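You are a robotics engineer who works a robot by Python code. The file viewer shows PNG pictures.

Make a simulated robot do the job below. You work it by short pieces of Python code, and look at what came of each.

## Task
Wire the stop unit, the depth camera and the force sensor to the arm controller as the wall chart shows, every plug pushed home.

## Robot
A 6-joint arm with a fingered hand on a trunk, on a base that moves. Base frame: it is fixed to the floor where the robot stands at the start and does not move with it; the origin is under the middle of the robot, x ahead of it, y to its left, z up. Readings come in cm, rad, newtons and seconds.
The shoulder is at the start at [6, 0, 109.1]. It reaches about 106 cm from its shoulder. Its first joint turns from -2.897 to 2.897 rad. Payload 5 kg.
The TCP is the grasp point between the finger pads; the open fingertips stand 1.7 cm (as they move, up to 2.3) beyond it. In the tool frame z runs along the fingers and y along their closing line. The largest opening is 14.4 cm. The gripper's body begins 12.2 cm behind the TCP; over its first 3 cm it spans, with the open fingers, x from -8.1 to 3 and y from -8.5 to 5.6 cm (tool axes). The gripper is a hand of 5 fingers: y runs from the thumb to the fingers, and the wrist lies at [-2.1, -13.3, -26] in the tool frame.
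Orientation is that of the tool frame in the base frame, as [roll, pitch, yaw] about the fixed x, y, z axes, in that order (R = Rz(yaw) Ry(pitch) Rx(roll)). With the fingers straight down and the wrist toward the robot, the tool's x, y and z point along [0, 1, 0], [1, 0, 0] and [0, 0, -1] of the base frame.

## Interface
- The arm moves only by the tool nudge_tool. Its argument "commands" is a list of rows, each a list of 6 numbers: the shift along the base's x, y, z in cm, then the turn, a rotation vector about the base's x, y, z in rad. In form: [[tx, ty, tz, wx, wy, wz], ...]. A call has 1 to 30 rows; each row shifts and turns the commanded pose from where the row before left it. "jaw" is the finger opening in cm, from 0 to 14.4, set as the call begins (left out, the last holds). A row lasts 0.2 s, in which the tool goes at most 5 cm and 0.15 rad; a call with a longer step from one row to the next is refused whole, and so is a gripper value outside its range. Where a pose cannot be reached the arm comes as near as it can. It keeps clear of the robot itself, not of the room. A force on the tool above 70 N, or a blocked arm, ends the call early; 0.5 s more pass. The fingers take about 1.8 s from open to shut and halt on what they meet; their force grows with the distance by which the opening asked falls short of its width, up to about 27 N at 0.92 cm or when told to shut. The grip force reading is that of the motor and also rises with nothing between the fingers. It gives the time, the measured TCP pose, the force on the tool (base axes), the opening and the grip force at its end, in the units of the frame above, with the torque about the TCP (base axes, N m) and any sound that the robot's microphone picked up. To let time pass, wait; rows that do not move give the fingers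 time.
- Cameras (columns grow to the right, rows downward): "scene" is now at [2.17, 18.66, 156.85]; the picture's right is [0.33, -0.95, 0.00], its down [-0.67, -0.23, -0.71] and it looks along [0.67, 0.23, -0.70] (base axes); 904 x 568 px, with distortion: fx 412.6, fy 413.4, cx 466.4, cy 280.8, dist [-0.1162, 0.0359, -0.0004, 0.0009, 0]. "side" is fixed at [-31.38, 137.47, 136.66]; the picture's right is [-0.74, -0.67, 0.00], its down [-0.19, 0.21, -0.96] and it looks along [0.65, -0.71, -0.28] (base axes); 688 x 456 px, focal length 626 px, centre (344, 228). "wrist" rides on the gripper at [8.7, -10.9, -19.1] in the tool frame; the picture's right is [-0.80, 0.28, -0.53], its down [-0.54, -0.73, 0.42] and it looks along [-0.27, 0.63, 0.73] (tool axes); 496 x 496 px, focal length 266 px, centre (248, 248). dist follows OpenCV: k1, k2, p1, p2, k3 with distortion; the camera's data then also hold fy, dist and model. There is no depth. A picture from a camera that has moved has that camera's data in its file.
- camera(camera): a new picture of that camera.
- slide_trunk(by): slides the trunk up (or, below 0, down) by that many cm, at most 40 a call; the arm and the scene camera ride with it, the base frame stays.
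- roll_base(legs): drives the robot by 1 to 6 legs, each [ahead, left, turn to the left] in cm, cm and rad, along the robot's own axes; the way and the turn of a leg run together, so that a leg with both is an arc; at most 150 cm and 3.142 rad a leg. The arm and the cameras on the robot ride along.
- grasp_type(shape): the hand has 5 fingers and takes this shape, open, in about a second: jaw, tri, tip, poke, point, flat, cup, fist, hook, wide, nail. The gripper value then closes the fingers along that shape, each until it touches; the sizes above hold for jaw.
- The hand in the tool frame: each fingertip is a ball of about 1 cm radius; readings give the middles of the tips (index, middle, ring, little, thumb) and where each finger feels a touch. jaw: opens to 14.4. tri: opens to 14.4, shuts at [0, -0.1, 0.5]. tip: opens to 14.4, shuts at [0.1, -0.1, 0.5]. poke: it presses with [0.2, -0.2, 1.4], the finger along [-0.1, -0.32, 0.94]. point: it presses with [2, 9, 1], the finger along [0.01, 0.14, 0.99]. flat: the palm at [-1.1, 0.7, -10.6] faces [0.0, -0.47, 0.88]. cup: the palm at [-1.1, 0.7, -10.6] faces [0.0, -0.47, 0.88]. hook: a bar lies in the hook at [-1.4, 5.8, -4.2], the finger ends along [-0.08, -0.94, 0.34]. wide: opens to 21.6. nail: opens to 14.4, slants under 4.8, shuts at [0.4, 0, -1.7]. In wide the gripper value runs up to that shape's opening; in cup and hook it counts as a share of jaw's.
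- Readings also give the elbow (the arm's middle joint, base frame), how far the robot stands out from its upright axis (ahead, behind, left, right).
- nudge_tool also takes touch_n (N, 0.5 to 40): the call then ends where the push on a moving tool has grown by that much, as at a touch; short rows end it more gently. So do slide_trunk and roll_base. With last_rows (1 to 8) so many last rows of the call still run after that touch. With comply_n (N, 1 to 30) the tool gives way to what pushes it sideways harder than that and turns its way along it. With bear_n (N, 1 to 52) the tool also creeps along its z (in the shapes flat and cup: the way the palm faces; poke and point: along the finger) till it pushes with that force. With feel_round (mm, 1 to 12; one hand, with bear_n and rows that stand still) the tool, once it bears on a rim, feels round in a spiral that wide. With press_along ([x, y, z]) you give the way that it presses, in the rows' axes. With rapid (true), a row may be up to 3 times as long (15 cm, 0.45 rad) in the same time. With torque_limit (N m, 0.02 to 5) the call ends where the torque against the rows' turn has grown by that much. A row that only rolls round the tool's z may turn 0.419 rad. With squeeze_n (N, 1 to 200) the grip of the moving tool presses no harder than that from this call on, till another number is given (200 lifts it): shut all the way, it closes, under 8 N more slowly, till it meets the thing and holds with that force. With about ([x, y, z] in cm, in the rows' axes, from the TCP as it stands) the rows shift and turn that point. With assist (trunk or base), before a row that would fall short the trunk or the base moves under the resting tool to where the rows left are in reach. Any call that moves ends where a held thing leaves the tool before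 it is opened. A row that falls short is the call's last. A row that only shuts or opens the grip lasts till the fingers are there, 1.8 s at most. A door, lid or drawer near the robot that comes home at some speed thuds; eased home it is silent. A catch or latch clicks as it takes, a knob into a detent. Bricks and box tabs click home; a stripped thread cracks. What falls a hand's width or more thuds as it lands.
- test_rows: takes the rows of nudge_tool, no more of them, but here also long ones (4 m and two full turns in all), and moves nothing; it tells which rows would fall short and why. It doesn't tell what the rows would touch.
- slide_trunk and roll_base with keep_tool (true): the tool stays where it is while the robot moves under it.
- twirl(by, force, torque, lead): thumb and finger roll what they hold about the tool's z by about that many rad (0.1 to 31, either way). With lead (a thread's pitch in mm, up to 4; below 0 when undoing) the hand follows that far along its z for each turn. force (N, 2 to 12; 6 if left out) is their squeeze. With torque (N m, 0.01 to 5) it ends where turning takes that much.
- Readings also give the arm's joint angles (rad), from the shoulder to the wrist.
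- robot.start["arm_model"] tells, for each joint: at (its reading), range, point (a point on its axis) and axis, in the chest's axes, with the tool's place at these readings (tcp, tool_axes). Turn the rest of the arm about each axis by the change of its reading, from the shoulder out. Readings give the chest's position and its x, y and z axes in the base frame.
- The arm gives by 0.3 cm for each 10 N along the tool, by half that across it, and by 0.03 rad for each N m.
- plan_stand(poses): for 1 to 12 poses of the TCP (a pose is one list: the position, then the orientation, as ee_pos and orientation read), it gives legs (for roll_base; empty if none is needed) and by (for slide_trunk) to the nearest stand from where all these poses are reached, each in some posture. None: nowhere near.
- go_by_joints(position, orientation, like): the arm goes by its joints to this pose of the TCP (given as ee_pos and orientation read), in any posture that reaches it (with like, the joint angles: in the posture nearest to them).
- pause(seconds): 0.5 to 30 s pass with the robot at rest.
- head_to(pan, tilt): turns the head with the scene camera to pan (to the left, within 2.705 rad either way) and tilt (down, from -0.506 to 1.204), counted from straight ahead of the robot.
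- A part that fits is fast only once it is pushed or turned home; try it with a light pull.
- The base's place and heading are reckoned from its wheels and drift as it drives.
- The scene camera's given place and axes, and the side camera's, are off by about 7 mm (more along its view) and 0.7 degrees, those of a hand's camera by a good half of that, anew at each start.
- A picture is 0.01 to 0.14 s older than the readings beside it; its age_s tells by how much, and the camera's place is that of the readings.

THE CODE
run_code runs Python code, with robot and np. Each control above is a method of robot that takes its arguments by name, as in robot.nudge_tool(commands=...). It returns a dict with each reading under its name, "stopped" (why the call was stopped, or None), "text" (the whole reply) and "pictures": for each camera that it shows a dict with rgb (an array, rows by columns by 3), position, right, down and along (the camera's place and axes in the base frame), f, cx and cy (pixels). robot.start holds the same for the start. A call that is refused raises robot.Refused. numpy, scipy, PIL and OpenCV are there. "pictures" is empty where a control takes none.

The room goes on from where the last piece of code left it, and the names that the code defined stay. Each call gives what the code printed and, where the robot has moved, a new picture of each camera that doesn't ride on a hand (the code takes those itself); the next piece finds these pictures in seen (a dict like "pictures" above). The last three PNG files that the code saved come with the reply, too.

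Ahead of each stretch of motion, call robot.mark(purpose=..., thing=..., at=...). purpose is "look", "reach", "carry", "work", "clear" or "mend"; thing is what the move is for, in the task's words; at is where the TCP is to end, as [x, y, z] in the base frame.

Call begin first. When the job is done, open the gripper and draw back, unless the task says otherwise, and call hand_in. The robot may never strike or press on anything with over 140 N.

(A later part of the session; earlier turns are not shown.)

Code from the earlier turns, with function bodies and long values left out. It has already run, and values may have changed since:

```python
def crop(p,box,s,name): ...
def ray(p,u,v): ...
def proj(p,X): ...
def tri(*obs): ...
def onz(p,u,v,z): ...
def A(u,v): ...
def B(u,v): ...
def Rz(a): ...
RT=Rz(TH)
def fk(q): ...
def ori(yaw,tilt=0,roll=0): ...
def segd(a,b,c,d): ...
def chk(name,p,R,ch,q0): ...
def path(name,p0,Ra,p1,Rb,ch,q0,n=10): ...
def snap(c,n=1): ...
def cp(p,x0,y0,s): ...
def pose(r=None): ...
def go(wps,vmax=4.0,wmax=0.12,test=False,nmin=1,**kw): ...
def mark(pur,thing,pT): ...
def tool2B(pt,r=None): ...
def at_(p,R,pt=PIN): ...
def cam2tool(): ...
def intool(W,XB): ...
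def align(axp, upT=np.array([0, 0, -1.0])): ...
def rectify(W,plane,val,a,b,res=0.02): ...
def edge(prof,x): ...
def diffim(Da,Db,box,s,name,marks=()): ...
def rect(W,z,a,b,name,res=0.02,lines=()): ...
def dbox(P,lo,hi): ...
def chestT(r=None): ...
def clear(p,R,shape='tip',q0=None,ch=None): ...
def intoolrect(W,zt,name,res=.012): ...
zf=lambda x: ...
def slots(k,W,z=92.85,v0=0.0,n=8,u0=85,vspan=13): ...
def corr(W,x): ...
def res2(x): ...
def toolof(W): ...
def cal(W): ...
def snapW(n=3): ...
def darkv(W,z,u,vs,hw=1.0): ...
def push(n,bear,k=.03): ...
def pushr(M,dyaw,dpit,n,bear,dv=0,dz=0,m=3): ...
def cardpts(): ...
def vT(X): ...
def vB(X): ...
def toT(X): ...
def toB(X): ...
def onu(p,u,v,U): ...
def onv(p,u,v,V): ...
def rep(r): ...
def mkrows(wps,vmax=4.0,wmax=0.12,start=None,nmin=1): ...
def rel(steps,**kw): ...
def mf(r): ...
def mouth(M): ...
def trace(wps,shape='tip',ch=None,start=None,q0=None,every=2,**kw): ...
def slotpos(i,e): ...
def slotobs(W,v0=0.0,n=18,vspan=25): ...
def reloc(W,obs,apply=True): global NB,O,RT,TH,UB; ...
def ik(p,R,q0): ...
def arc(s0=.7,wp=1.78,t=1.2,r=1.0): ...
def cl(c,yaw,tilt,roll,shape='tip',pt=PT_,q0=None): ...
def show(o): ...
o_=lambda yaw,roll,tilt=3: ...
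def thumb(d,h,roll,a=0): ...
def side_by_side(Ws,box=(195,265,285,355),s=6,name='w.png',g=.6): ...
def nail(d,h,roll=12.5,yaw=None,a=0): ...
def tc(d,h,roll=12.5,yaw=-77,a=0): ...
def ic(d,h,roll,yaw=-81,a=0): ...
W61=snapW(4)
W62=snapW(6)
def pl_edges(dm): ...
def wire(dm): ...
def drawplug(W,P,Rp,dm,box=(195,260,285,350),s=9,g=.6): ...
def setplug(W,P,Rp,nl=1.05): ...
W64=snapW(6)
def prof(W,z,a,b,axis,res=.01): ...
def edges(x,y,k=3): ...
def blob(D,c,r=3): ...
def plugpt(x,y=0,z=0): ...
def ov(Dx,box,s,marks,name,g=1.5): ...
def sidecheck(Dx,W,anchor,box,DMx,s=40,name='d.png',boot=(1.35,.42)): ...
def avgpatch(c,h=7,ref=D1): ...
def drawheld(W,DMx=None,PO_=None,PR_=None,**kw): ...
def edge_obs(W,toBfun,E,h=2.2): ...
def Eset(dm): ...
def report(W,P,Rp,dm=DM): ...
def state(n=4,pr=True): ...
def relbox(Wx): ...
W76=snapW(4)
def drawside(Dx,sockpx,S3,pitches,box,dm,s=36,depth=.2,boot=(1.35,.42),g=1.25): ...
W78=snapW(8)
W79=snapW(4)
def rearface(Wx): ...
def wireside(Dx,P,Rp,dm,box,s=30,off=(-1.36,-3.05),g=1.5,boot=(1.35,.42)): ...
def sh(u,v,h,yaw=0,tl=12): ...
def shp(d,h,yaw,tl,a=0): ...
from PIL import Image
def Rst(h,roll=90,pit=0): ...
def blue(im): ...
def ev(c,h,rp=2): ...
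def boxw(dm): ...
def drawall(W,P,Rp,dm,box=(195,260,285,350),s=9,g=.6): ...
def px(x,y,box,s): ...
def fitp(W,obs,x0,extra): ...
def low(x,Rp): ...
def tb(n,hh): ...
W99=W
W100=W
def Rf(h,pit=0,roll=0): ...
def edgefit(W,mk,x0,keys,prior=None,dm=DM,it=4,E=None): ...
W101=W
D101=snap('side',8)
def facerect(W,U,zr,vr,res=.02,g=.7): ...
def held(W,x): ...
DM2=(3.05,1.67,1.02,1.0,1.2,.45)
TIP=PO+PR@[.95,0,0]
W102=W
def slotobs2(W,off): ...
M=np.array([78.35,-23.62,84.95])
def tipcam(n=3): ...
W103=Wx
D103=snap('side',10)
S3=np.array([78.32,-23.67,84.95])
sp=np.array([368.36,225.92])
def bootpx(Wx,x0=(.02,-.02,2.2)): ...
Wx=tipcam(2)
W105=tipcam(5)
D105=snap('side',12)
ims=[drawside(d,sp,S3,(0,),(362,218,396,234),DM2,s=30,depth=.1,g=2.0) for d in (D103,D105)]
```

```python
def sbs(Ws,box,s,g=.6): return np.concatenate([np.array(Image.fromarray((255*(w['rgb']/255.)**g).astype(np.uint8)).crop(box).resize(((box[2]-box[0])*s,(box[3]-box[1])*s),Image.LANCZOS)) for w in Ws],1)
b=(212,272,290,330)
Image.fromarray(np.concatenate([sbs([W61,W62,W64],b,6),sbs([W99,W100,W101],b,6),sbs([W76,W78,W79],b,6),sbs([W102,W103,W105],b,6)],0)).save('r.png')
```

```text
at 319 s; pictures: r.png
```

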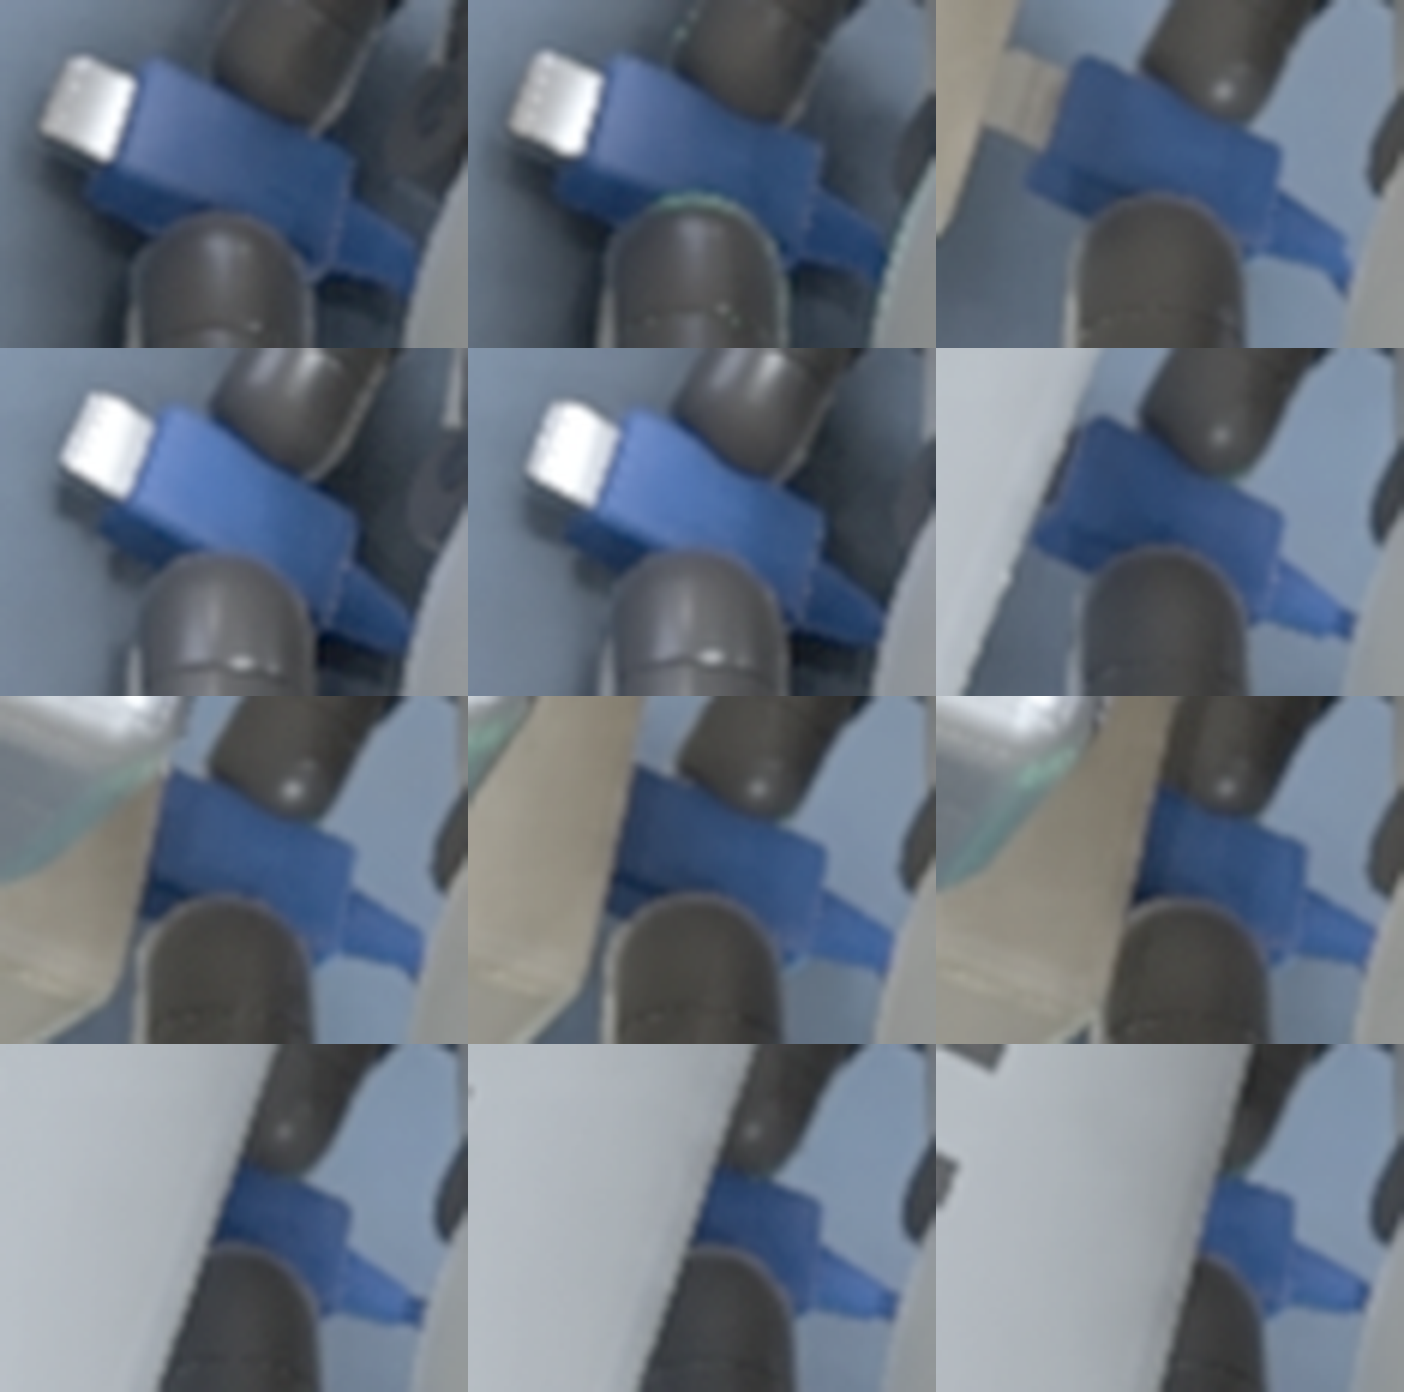

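```python
M=np.array([78.35,-23.5,84.9])
r=pushr(M,-4,-2,8,5,dv=.13,dz=0,m=4)
Wx=tipcam(2);print(bootpx(Wx))
```

```text
t 320.4 TCP [ 75.77 -23.81  83.7 ] yaw -5.4 z [ 0.17 -0.04 -0.98] F [-5.78 -2.99 -0.1 ] M [ 0.08 -0.06 -0.05] w 1.11 g 23.4
   tips [0.43, 1.51, -1.58] [0.1, -1.71, -1.79] = [ 75.76 -25.29  85.37] [ 75.72 -22.04  85.44] q [-0.443, 0.908, 0.0, 1.494, -1.196, 1.127, 2.157]
   > touch: [[0.24, 0.88, -1.43], -, -, -, [0.01, -0.93, -1.53]]
   plug tip [ 78.6  -23.96  85.01] mean F [-5.67 -3.12 -0.26]
   mean [-5.67 -3.12 -0.26] mouth (array([-5.78, -2.99, -0.1 ]), array([0.04, 0.01, 0.01]))
   tip rel controller [ 78.56 -24.04  85.05]
{'far_r': (np.float64(-1.42), -1), 'rear': (np.float64(-0.64), -6), 'bootf': (np.float64(0.44), 13), 'bootn': (np.float64(-1.61), -14)}
at 320 s; pictures: scene, side
```

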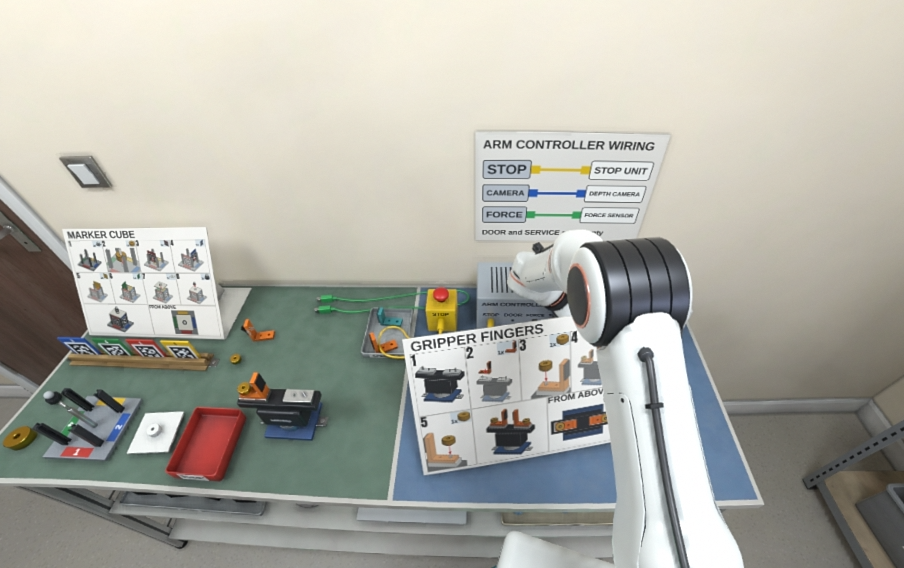

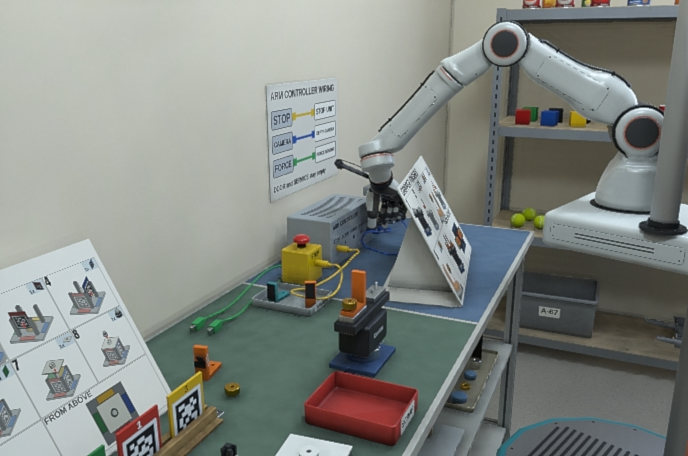

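```python
R2=o_(8,-1.3,8);tg=at_([77.95,-23.55,85.1],R2,TIP);print(show(clear(*tg,'nail')),show(clear(*at_([78.6,-23.55,84.9],R2,TIP),'nail')))
p,R=pose()
r=go([(p+[-.4,-.1,0],R),tg],vmax=.3,wmax=.06)
W106=tipcam(5);D106=snap('side',12);print(bootpx(W106))
side_by_side([W101,W106],box=(215,275,290,335),s=9,name='r.png')
Image.fromarray(ov(D106,(360,215,394,237),30,[sp],None,g=2.2)).save('d.png')
```

```text
([-0.42, 0.83, 0.0, 1.62, -1.26, 0.95, 2.1], 0.0, 1.5, 0, 0.8, 20, 13.9) ([-0.42, 0.85, 0.0, 1.6, -1.26, 0.95, 2.08], 0.0, 2.1, 0, 0.3, 20, 13.2)
t 322.3 TCP [ 75.26 -24.05  83.89] yaw 8.3 z [ 0.15 -0.   -0.99] F [-0.4  -0.61  0.3 ] M [ 0.02 -0.02  0.  ] w 1.1 g 23.9
   tips [0.43, 1.51, -1.58] [0.18, -1.79, -1.74] = [ 75.66 -25.47  85.55] [ 74.93 -22.24  85.59] q [-0.421, 0.834, 0.0, 1.623, -1.272, 0.942, 2.108]
   > touch: [[0.42, 0.83, -1.36], -, -, -, [0.1, -0.9, -1.45]]
code33:12: RuntimeWarning: divide by zero encountered in divide
  lo,hi=prof[:8].mean(),prof[-8:].mean();s=(prof-lo)/(hi-lo)
code33:12: RuntimeWarning: invalid value encountered in divide
  lo,hi=prof[:8].mean(),prof[-8:].mean();s=(prof-lo)/(hi-lo)
code57:16: RuntimeWarning: Mean of empty slice.
  pr=gaussian_filter1d(g[mm].mean(0),6)[j-18:j+19];jj=pr.argmin()
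numpy/_core/_methods.py:136: RuntimeWarning: invalid value encountered in divide
  ret = um.true_divide(
   tip rel controller [ 78.22 -23.52  85.18]
{'far_r': (np.float64(-0.78), 1), 'rear': (np.float64(0.34), -5), 'bootf': (np.float64(-1.14), 23), 'bootn': (np.float64(-1.57), -13)}
at 322 s; pictures: scene, side, r.png, d.png
```

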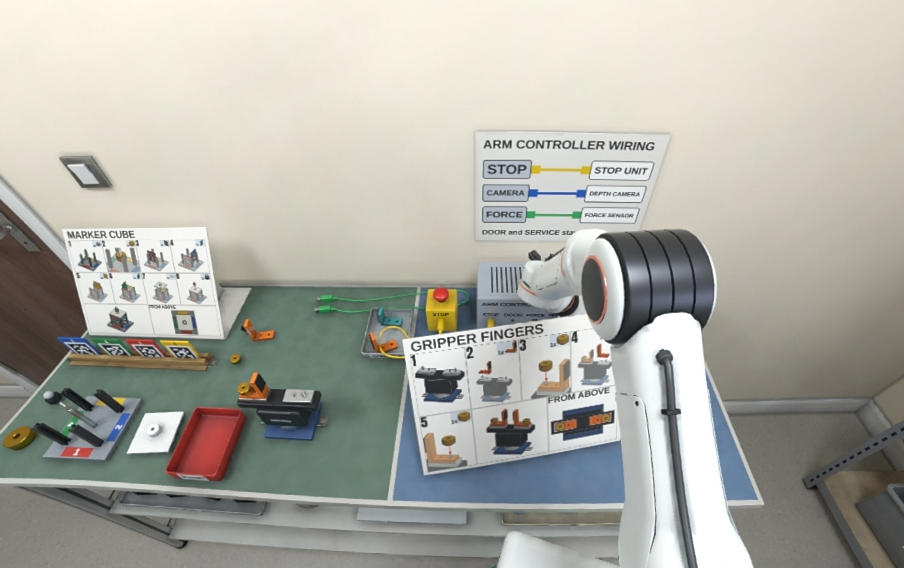

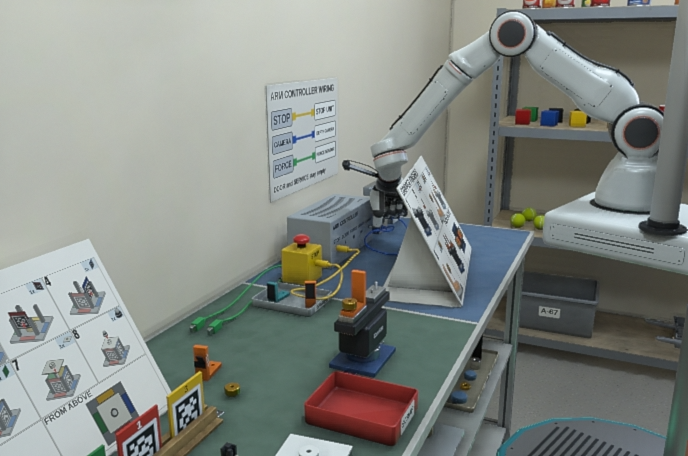

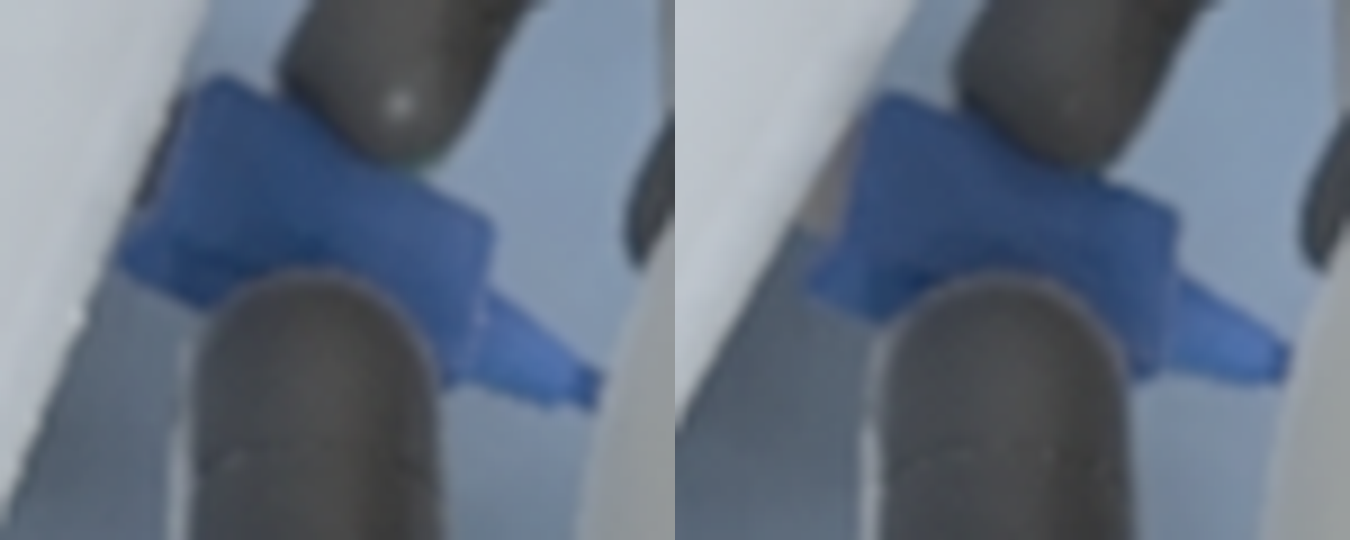

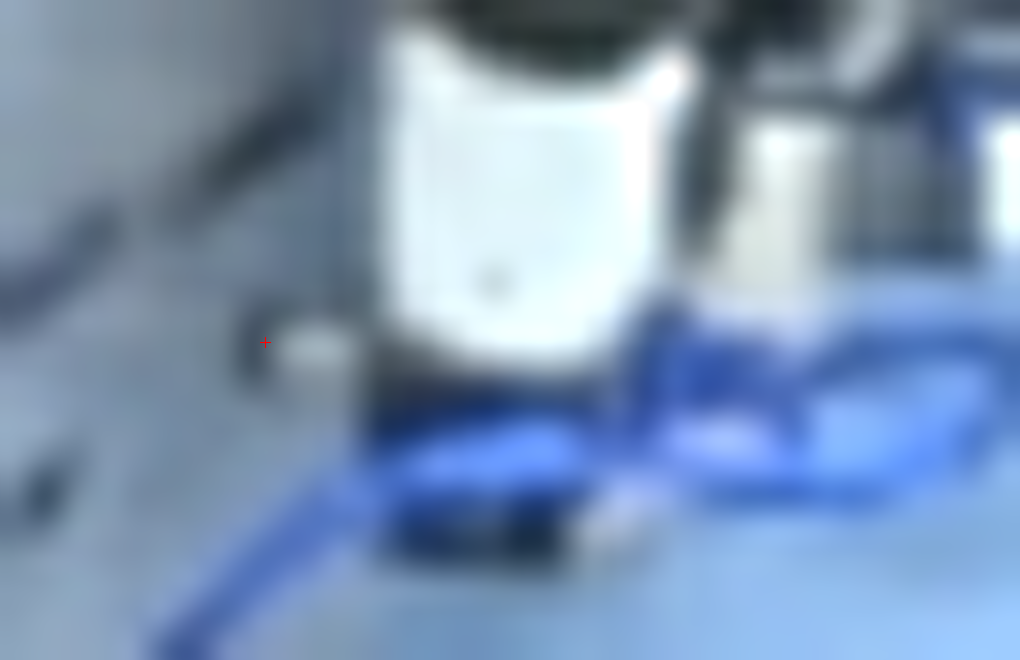

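```python
TIP=TIP+np.array([-.1,-.12,.33])
Wx=tipcam(2)
mark('work','push the blue plug into the CAMERA socket',pose()[0]+[1.4,0.2,0])
r=rel([[.05,0,.15],[.1,0,0],[.1,0,0],[.1,0,0],[.1,0,0],[.1,0,0],[.1,0,0]],touch_n=2.5)
W107=tipcam(4);D107=snap('side',12);print(bootpx(W107))
Image.fromarray(np.concatenate([ov(d,(362,219,388,233),36,[sp],None,g=2.2) for d in (D101,D106,D107)],0)).save('d.png')
```

```text
tip rel controller [ 78.16 -23.42  84.84]
t 323.9 TCP [ 75.47 -23.83  84.09] yaw 8.2 z [ 0.15 -0.01 -0.99] F [-2.21 -0.35 -0.1 ] M [ 0.04 -0.02 -0.03] w 1.1 g 24.2
   tips [0.43, 1.51, -1.58] [0.17, -1.79, -1.82] = [ 75.86 -25.25  85.76] [ 75.12 -22.02  85.87] q [-0.421, 0.836, 0.0, 1.616, -1.269, 0.948, 2.103]
   > touch: [[0.3, 0.88, -1.39], -, -, -, [0.1, -0.88, -1.48]]
   > stopped in row 5: the force on the tool changed by as much as was asked; the commanded pose now lies on the row's line, as far along as the tool got
   plug tip [ 78.23 -23.2   84.96] mean F [-2.21 -0.35 -0.1 ]
   tip rel controller [ 78.34 -23.42  85.  ]
{'far_r': (np.float64(-0.78), -1), 'rear': (np.float64(0.05), -4), 'bootf': (np.float64(-1.05), 24), 'bootn': (np.float64(-1.35), -17)}
at 324 s; pictures: scene, side, d.png
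```

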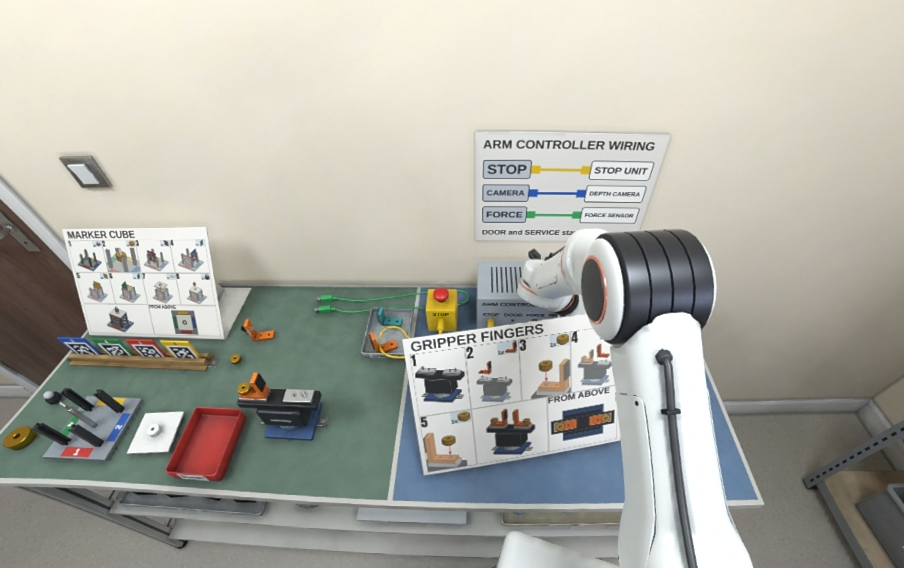

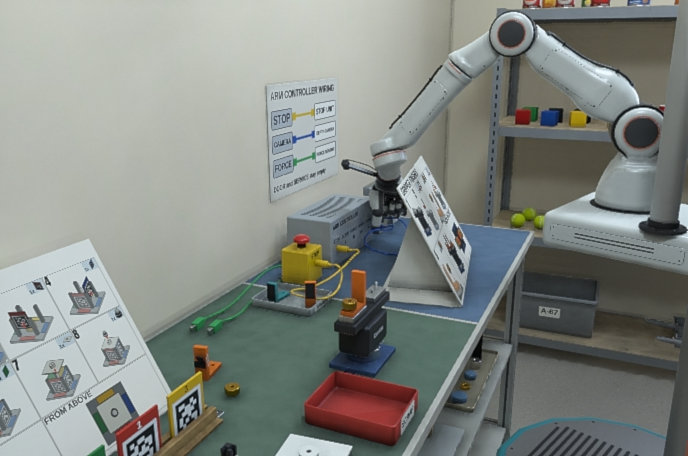

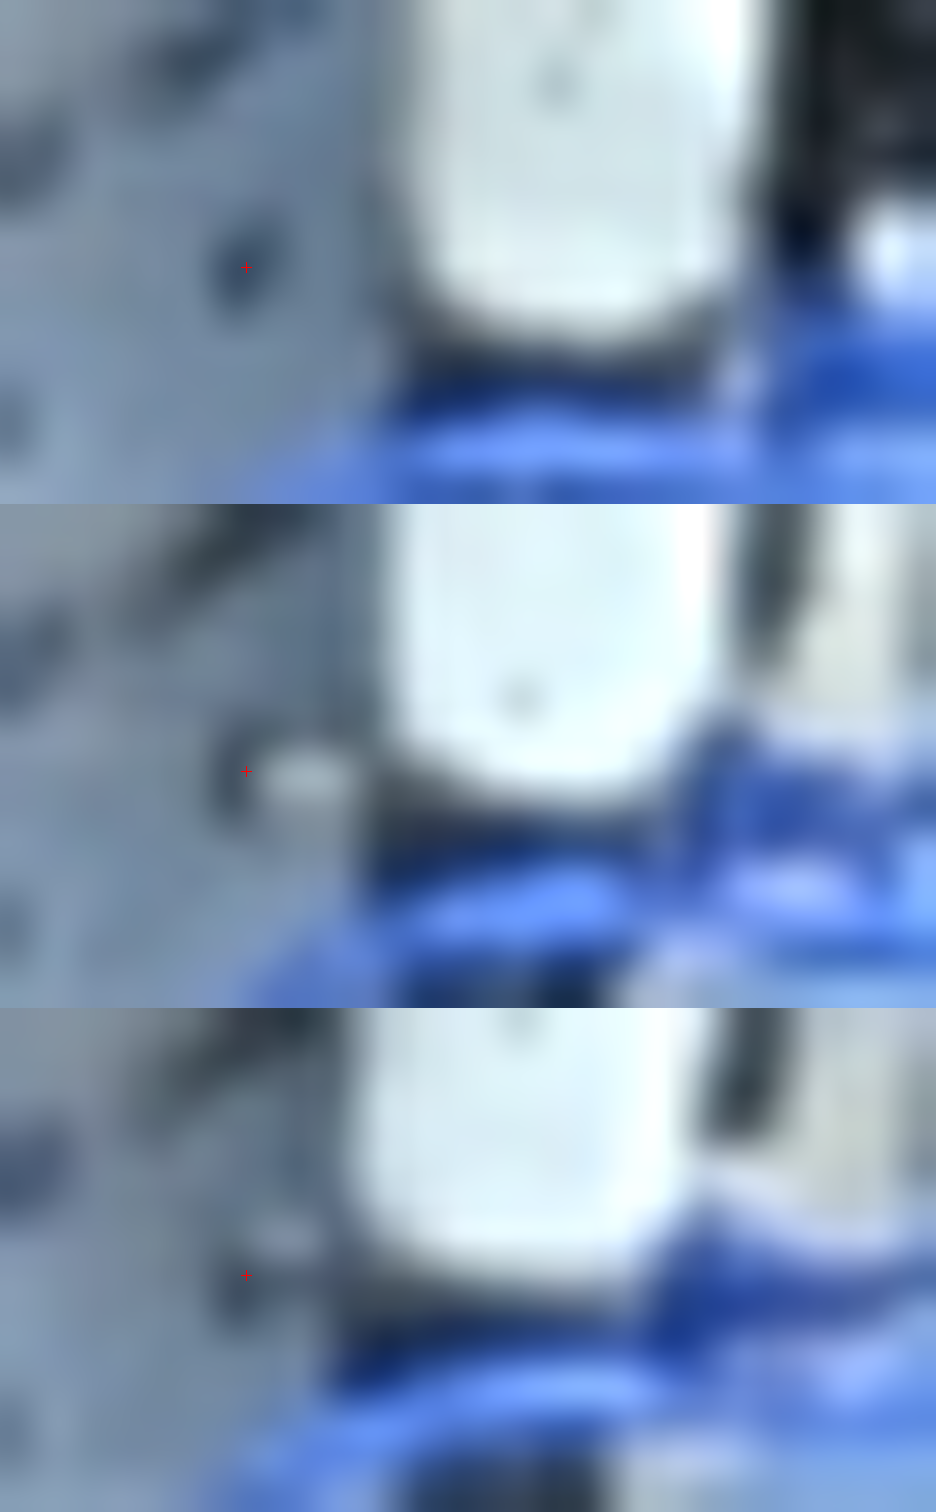

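```python
def tipcam(n=3,pr=True):
    import io,contextlib,warnings
    Wx=snapW(n)
    with warnings.catch_warnings():
        warnings.simplefilter('ignore');ob=slotobs(Wx,v0=0.0)
    off=18-max(o[0] for o in ob)
    with contextlib.redirect_stdout(io.StringIO()): x=reloc(Wx,[(i+off,e,uv) for i,e,uv in ob],apply=False)
    t,Rb=toolof(Wx);tp=toT(t+Rb@TIP);c=np.array([80,-13,90.]);tp=Rz(-x[3])@(tp-c-x[:3])+c
    if pr: print('   tip rel controller',tp)
    Wx['tp']=tp;return Wx
M=np.array([78.3,-23.4,85.0]);Ds=[]
for k in range(3):
    r=pushr(M,0,0,5,2.2,dv=0,dz=-0.13,m=3)
    Wx=tipcam(3);b=bootpx(Wx);print(b['rear'],b['bootn']);Ds.append(snap('side',10))
    if Wx['tp'][0]>78.47: break
Image.fromarray(np.concatenate([ov(d,(362,219,388,233),36,[sp],None,g=2.2) for d in Ds],0)).save('d.png')
```

```text
t 325.1 TCP [ 75.45 -23.88  84.08] yaw 8.2 z [ 0.15 -0.01 -0.99] F [-1.82 -1.1   0.8 ] M [-0.   -0.01  0.  ] w 1.1 g 23.9
   tips [0.43, 1.51, -1.58] [0.17, -1.79, -1.82] = [ 75.85 -25.3   85.75] [ 75.1  -22.07  85.86] q [-0.421, 0.838, 0.0, 1.616, -1.271, 0.946, 2.105]
   > touch: [[0.26, 0.93, -1.44], -, -, -, [0.09, -0.99, -1.51]]
   plug tip [ 78.21 -23.24  84.95] mean F [-2.58 -0.27  0.25]
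   mean [-2.58 -0.27  0.25] mouth (array([-1.82, -1.1 ,  0.8 ]), array([-0.02,  0.03,  0.02]))
   tip rel controller [ 78.35 -23.43  84.9 ]
(np.float64(0.07), -4) (np.float64(-1.57), -14)
t 326.3 TCP [ 75.63 -23.72  83.89] yaw 8.2 z [ 0.15 -0.01 -0.99] F [-0.25 -0.45 -0.1 ] M [ 0.01 -0.01  0.01] w 1.1 g 24.2
   tips [0.43, 1.51, -1.58] [0.17, -1.79, -1.82] = [ 76.02 -25.14  85.56] [ 75.28 -21.91  85.67] q [-0.421, 0.841, 0.0, 1.613, -1.271, 0.944, 2.105]
   > touch: [[0.32, 0.9, -1.35], -, -, -, [0.12, -0.88, -1.52]]
   plug tip [ 78.39 -23.09  84.76] mean F [-1.79 -0.34  0.39]
   mean [-1.79 -0.34  0.39] mouth (array([-0.25, -0.45, -0.1 ]), array([ 0.  , -0.01,  0.02]))
   tip rel controller [ 78.4  -23.45  84.8 ]
(np.float64(0.29), -6) (np.float64(-1.57), -13)
t 327.5 TCP [ 75.75 -23.84  83.73] yaw 8.2 z [ 0.15 -0.01 -0.99] F [-3.42  0.14  0.4 ] M [ 0.01 -0.03  0.02] w 1.1 g 24.0
   tips [0.43, 1.51, -1.58] [0.11, -1.68, -1.74] = [ 76.14 -25.27  85.4 ] [ 75.36 -22.15  85.42] q [-0.419, 0.846, 0.0, 1.606, -1.269, 0.946, 2.103]
   > touch: [[0.34, 0.93, -1.39], -, -, -, [0.09, -0.9, -1.46]]
   plug tip [ 78.51 -23.21  84.6 ] mean F [-2.09 -0.67  0.18]
   mean [-2.09 -0.67  0.18] mouth (array([-3.42,  0.14,  0.4 ]), array([0.01, 0.02, 0.  ]))
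   tip rel controller [ 78.54 -23.49  84.66]
(np.float64(0.02), -2) (np.float64(-1.61), -13)
at 328 s; pictures: scene, side, d.png
```

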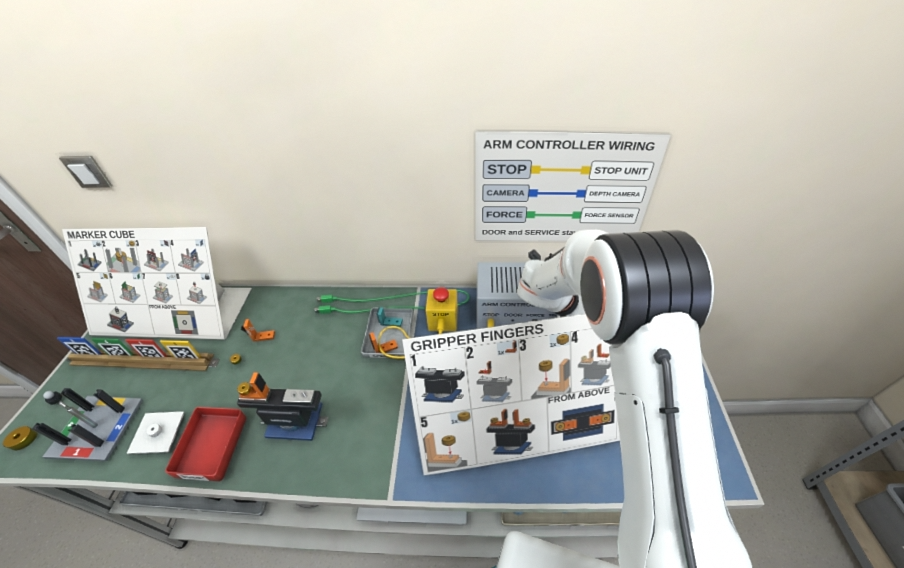

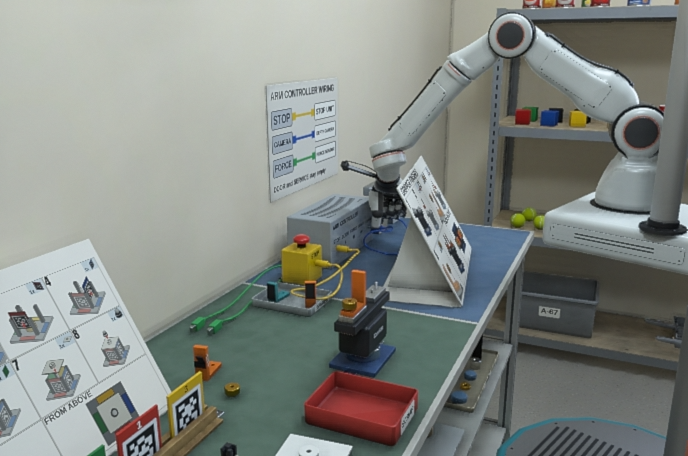

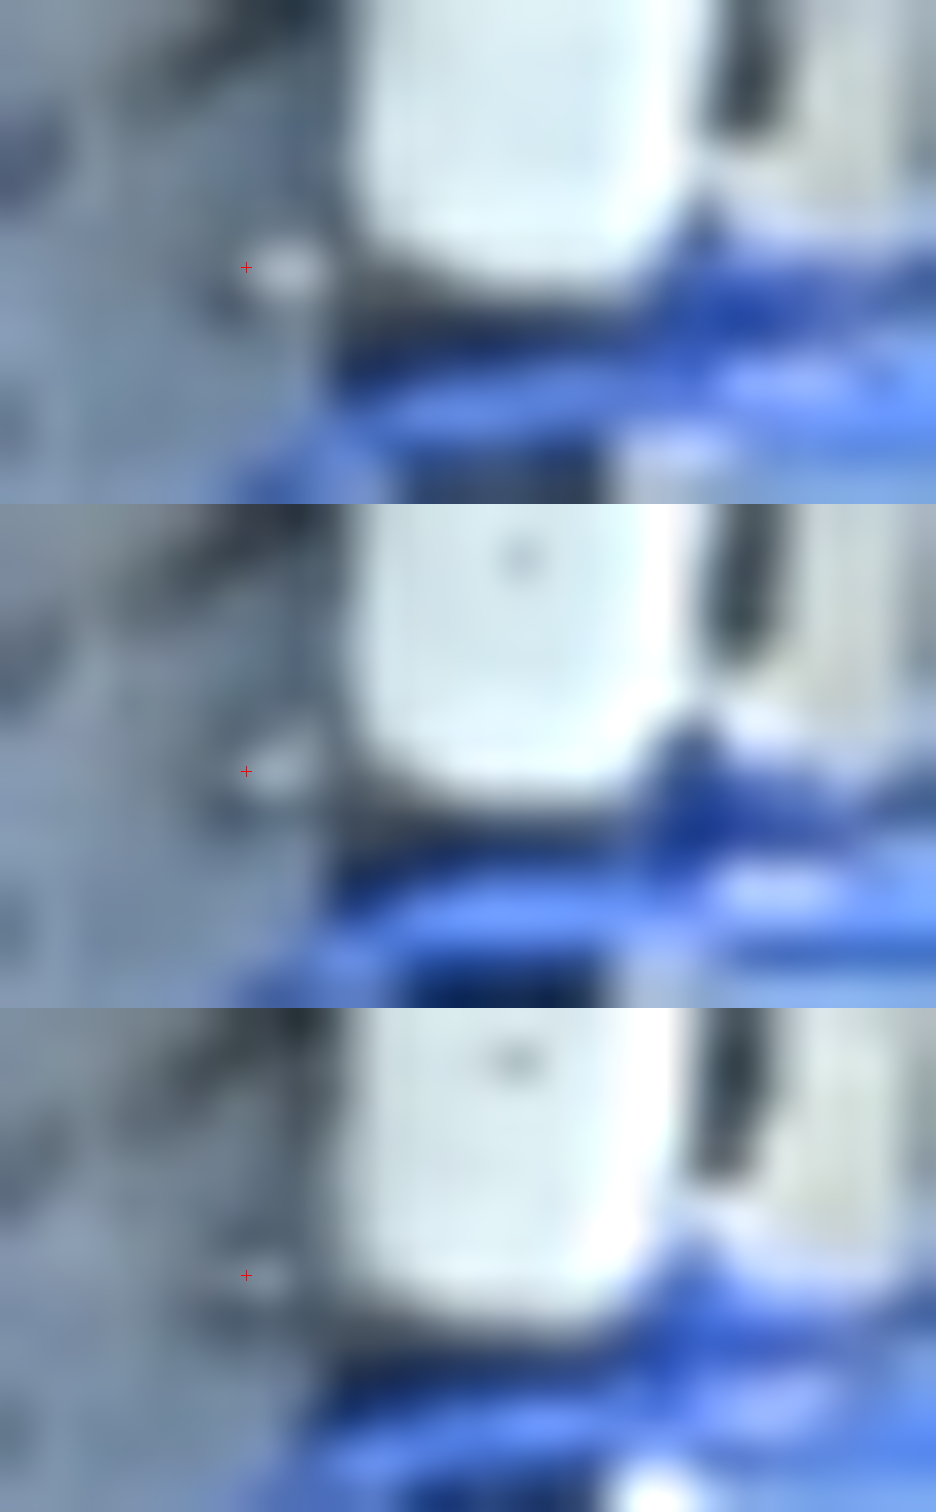

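```python
M=toT(tool2B(TIP))
r=pushr(M,-4,0,6,3,dv=-.16,dz=0,m=4)
Wx=tipcam(3);b=bootpx(Wx);print(b['rear'],b['bootn'])
```

```text
t 329.0 TCP [ 75.73 -23.79  83.75] yaw 4.3 z [ 0.15 -0.02 -0.99] F [-3.95 -0.21 -0.2 ] M [-0.01 -0.04  0.04] w 1.1 g 23.8
   tips [0.43, 1.51, -1.58] [0.11, -1.68, -1.74] = [ 76.03 -25.23  85.42] [ 75.47 -22.07  85.44] q [-0.428, 0.867, 0.0, 1.566, -1.239, 1.012, 2.094]
   > touch: [[0.32, 0.92, -1.37], -, -, -, [0.06, -0.86, -1.64]]
   plug tip [ 78.53 -23.35  84.62] mean F [-2.51 -0.01 -0.24]
   mean [-2.51 -0.01 -0.24] mouth (array([-3.95, -0.21, -0.2 ]), array([-0.01, -0.01,  0.02]))
   tip rel controller [ 78.58 -23.6   84.69]
(np.float64(-0.19), -4) (np.float64(-1.77), -11)
at 330 s; pictures: scene, side
```

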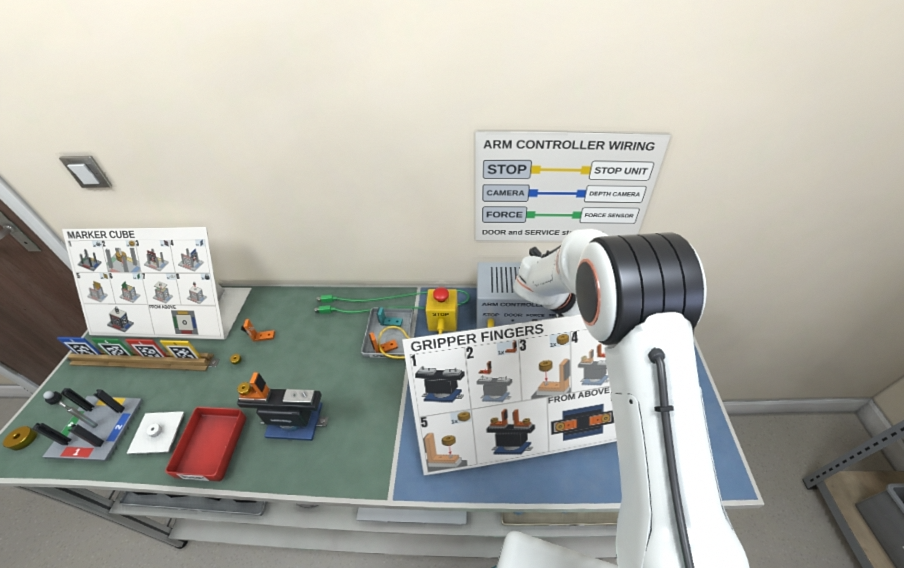

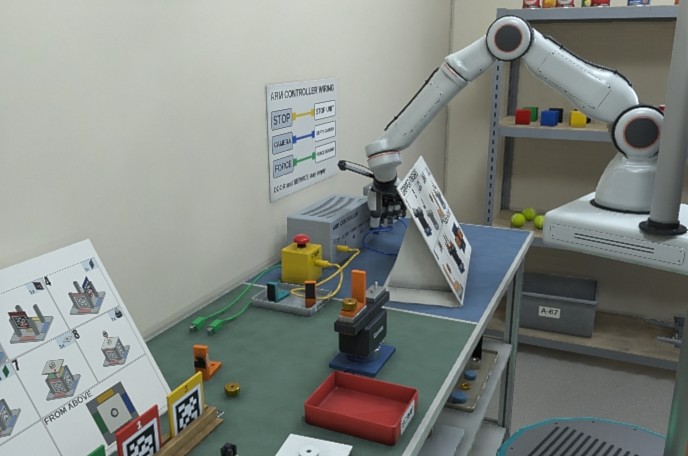

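```python
M=toT(tool2B(TIP))
r=pushr(M,-5,-1.5,8,5,dv=-.16,dz=0,m=4)
Wx=tipcam(3);b=bootpx(Wx);print(b['rear'],b['bootn'])
```

```text
t 331.3 TCP [ 75.66 -23.76  83.73] yaw -0.8 z [ 0.17 -0.03 -0.98] F [-4.6  -0.95 -0.3 ] M [ 0.04 -0.08  0.01] w 1.1 g 23.7
   tips [0.43, 1.51, -1.58] [0.11, -1.68, -1.74] = [ 75.79 -25.23  85.41] [ 75.51 -22.03  85.41] q [-0.438, 0.887, 0.0, 1.536, -1.227, 1.065, 2.147]
   > touch: [[0.15, 0.9, -1.42], -, -, -, [-0.04, -0.95, -1.66]]
   plug tip [ 78.47 -23.57  84.68] mean F [-5.04 -1.03  0.39]
   mean [-5.04 -1.03  0.39] mouth (array([-4.6 , -0.95, -0.3 ]), array([ 0.03, -0.04,  0.02]))
   tip rel controller [ 78.55 -23.76  84.68]
(np.float64(-0.53), -7) (np.float64(-1.63), -5)
at 331 s; pictures: scene, side
```

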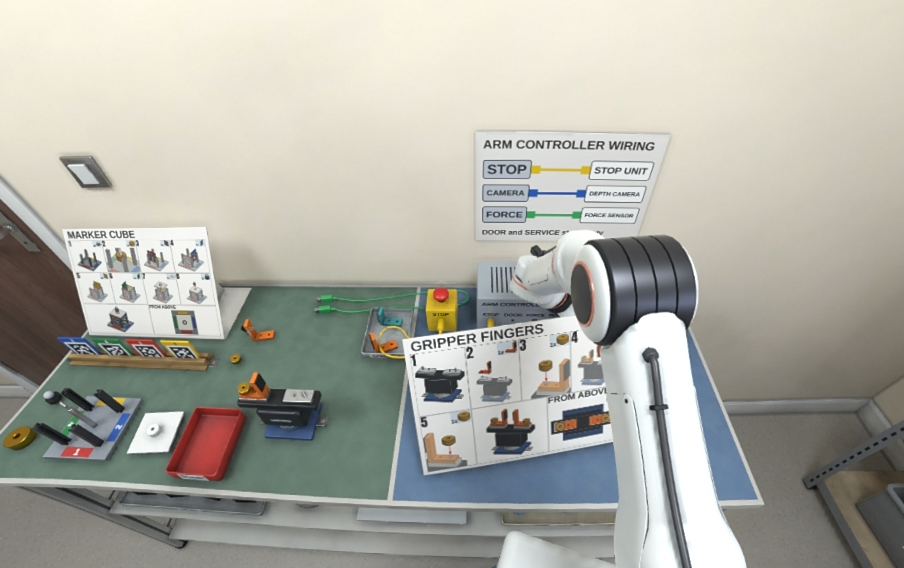

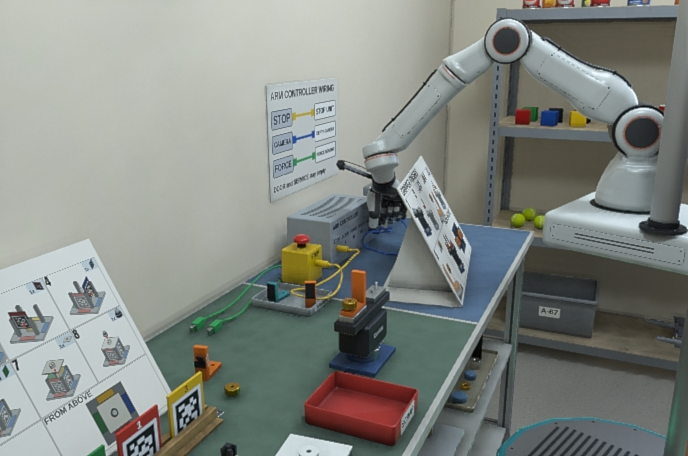

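```python
for k in range(2):
    M=toT(tool2B(TIP))
    r=pushr(M,0,0,6,2.5,dv=-.17,dz=0,m=3)
    Wx=tipcam(3);b=bootpx(Wx);print(b['rear'],b['bootn'])
    if Wx['tp'][0]>78.68 or mf(r)[1]>1.3: break
```

```text
t 332.7 TCP [ 75.66 -24.01  83.76] yaw -0.6 z [ 0.17 -0.03 -0.98] F [-2.57  0.82  0.6 ] M [ 0.01 -0.04  0.04] w 1.1 g 24.4
   tips [0.43, 1.51, -1.58] [0.11, -1.68, -1.74] = [ 75.79 -25.48  85.44] [ 75.49 -22.28  85.44] q [-0.436, 0.885, 0.0, 1.539, -1.229, 1.063, 2.147]
   > touch: [[0.21, 0.93, -1.4], -, -, -, [0.02, -0.9, -1.56]]
   plug tip [ 78.46 -23.81  84.71] mean F [-2.96  0.17 -0.04]
   mean [-2.96  0.17 -0.04] mouth (array([-2.57,  0.82,  0.6 ]), array([ 0.01, -0.  ,  0.01]))
   tip rel controller [ 78.55 -23.88  84.73]
(np.float64(-0.39), -8) (np.float64(-1.34), 4)
t 334.2 TCP [ 75.7  -24.01  83.67] yaw -0.6 z [ 0.17 -0.03 -0.98] F [-1.52  2.16 -0.5 ] M [-0.01 -0.05  0.02] w 1.1 g 23.8
   tips [0.43, 1.51, -1.58] [0.11, -1.68, -1.74] = [ 75.84 -25.47  85.34] [ 75.54 -22.27  85.35] q [-0.433, 0.887, 0.0, 1.538, -1.229, 1.061, 2.147]
   > touch: [[0.32, 0.87, -1.42], -, -, -, [0.1, -0.9, -1.52]]
   plug tip [ 78.5  -23.8   84.61] mean F [-1.87  0.93 -0.11]
   mean [-1.87  0.93 -0.11] mouth (array([-1.52,  2.16, -0.5 ]), array([ 0.02, -0.05, -0.04]))
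   tip rel controller [ 78.63 -24.01  84.66]
(np.float64(-0.15), -4) (np.float64(-1.39), -1)
at 334 s; pictures: scene, side
```

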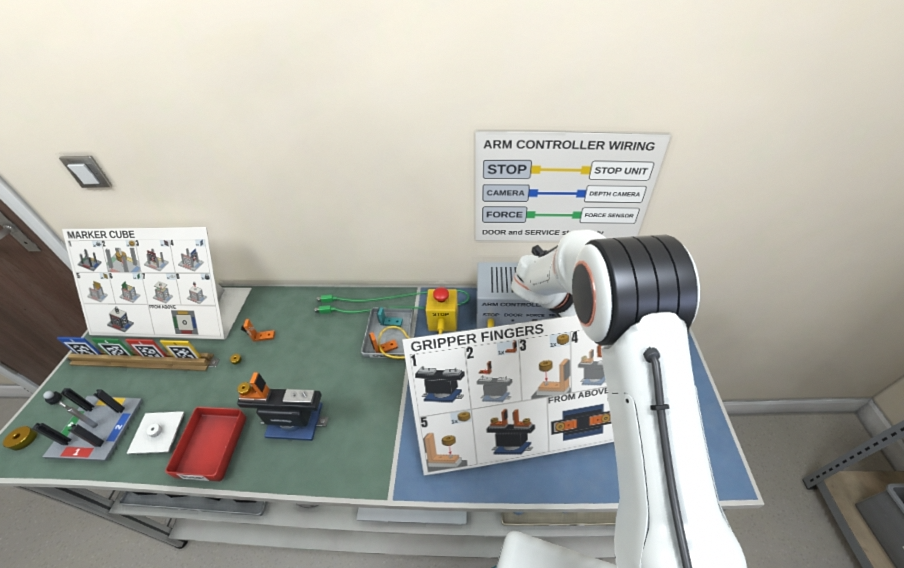

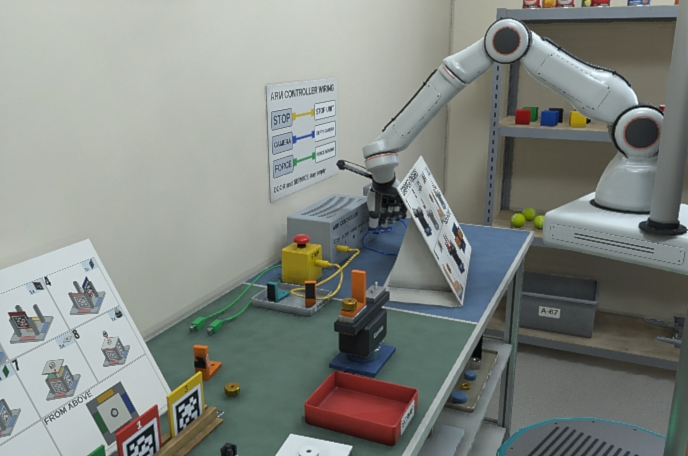

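```python
M=toT(tool2B(TIP))
r=pushr(M,-1,0,8,7,dv=.06,dz=0,m=2)
Wx=tipcam(3);b=bootpx(Wx);print(b['rear'],b['bootn'])
```

```text
t 336.2 TCP [ 75.94 -24.06  83.56] yaw -1.9 z [ 0.17 -0.03 -0.99] F [-7.65 -0.3   1.4 ] M [-0.02 -0.14  0.01] w 1.11 g 23.8
   tips [0.43, 1.51, -1.58] [-0.04, -1.63, -1.76] = [ 76.04 -25.53  85.23] [ 75.67 -22.38  85.25] q [-0.433, 0.899, 0.0, 1.51, -1.208, 1.082, 2.128]
   > touch: [[0.21, 0.92, -1.33], -, -, -, [0.13, -0.95, -1.47]]
   plug tip [ 78.75 -23.92  84.49] mean F [-5.6  -0.03  0.33]
   mean [-5.6  -0.03  0.33] mouth (array([-7.65, -0.3 ,  1.4 ]), array([-0.03, -0.02, -0.  ]))
   tip rel controller [ 78.84 -24.06  84.64]
(np.float64(-0.58), -4) (np.float64(-1.81), -9)
at 336 s; pictures: scene, side
```

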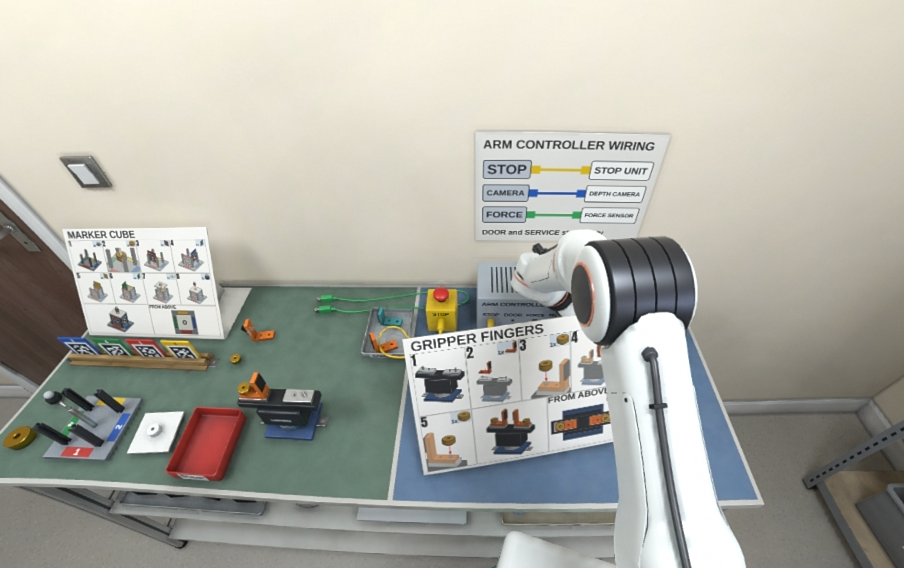

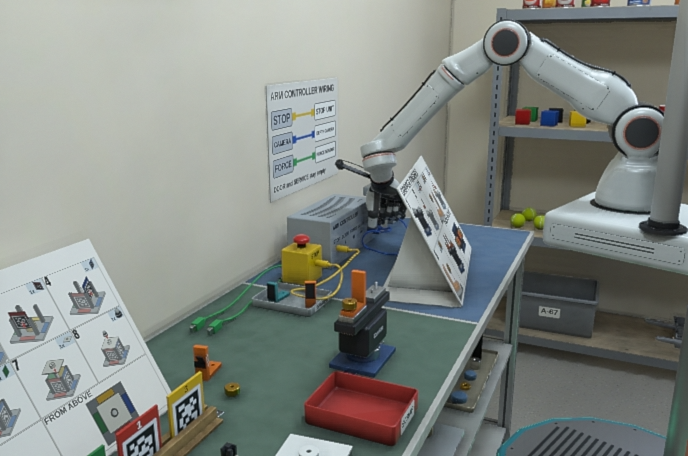

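```python
M=np.array([78.3,-23.9,84.6])
r=pushr(M,0,-1,8,14,dv=.03,dz=0.08,m=2)
Wx=tipcam(3);b=bootpx(Wx);print(b['rear'],b['bootn'])
```

```text
t 338.0 TCP [ 76.22 -23.93  83.75] yaw -1.8 z [ 0.18 -0.03 -0.98] F [-13.02  -0.69   0.6 ] M [ 0.03 -0.16 -0.03] w 1.1 g 24.2
   tips [0.43, 1.51, -1.58] [-0.01, -1.7, -1.91] = [ 76.3  -25.4   85.42] [ 75.92 -22.17  85.58] q [-0.433, 0.899, 0.0, 1.515, -1.223, 1.07, 2.157]
   > touch: [[0.16, 0.91, -1.48], -, -, -, [0.13, -0.94, -1.54]]
   plug tip [ 79.01 -23.79  84.74] mean F [-12.23   0.19   0.53]
   mean [-12.23   0.19   0.53] mouth (array([-13.02,  -0.69,   0.6 ]), array([ 0.03, -0.03, -0.02]))
   tip rel controller [ 79.09 -24.05  84.74]
(np.float64(-1.46), -2) (np.float64(0.49), -21)
at 338 s; pictures: scene, side
```

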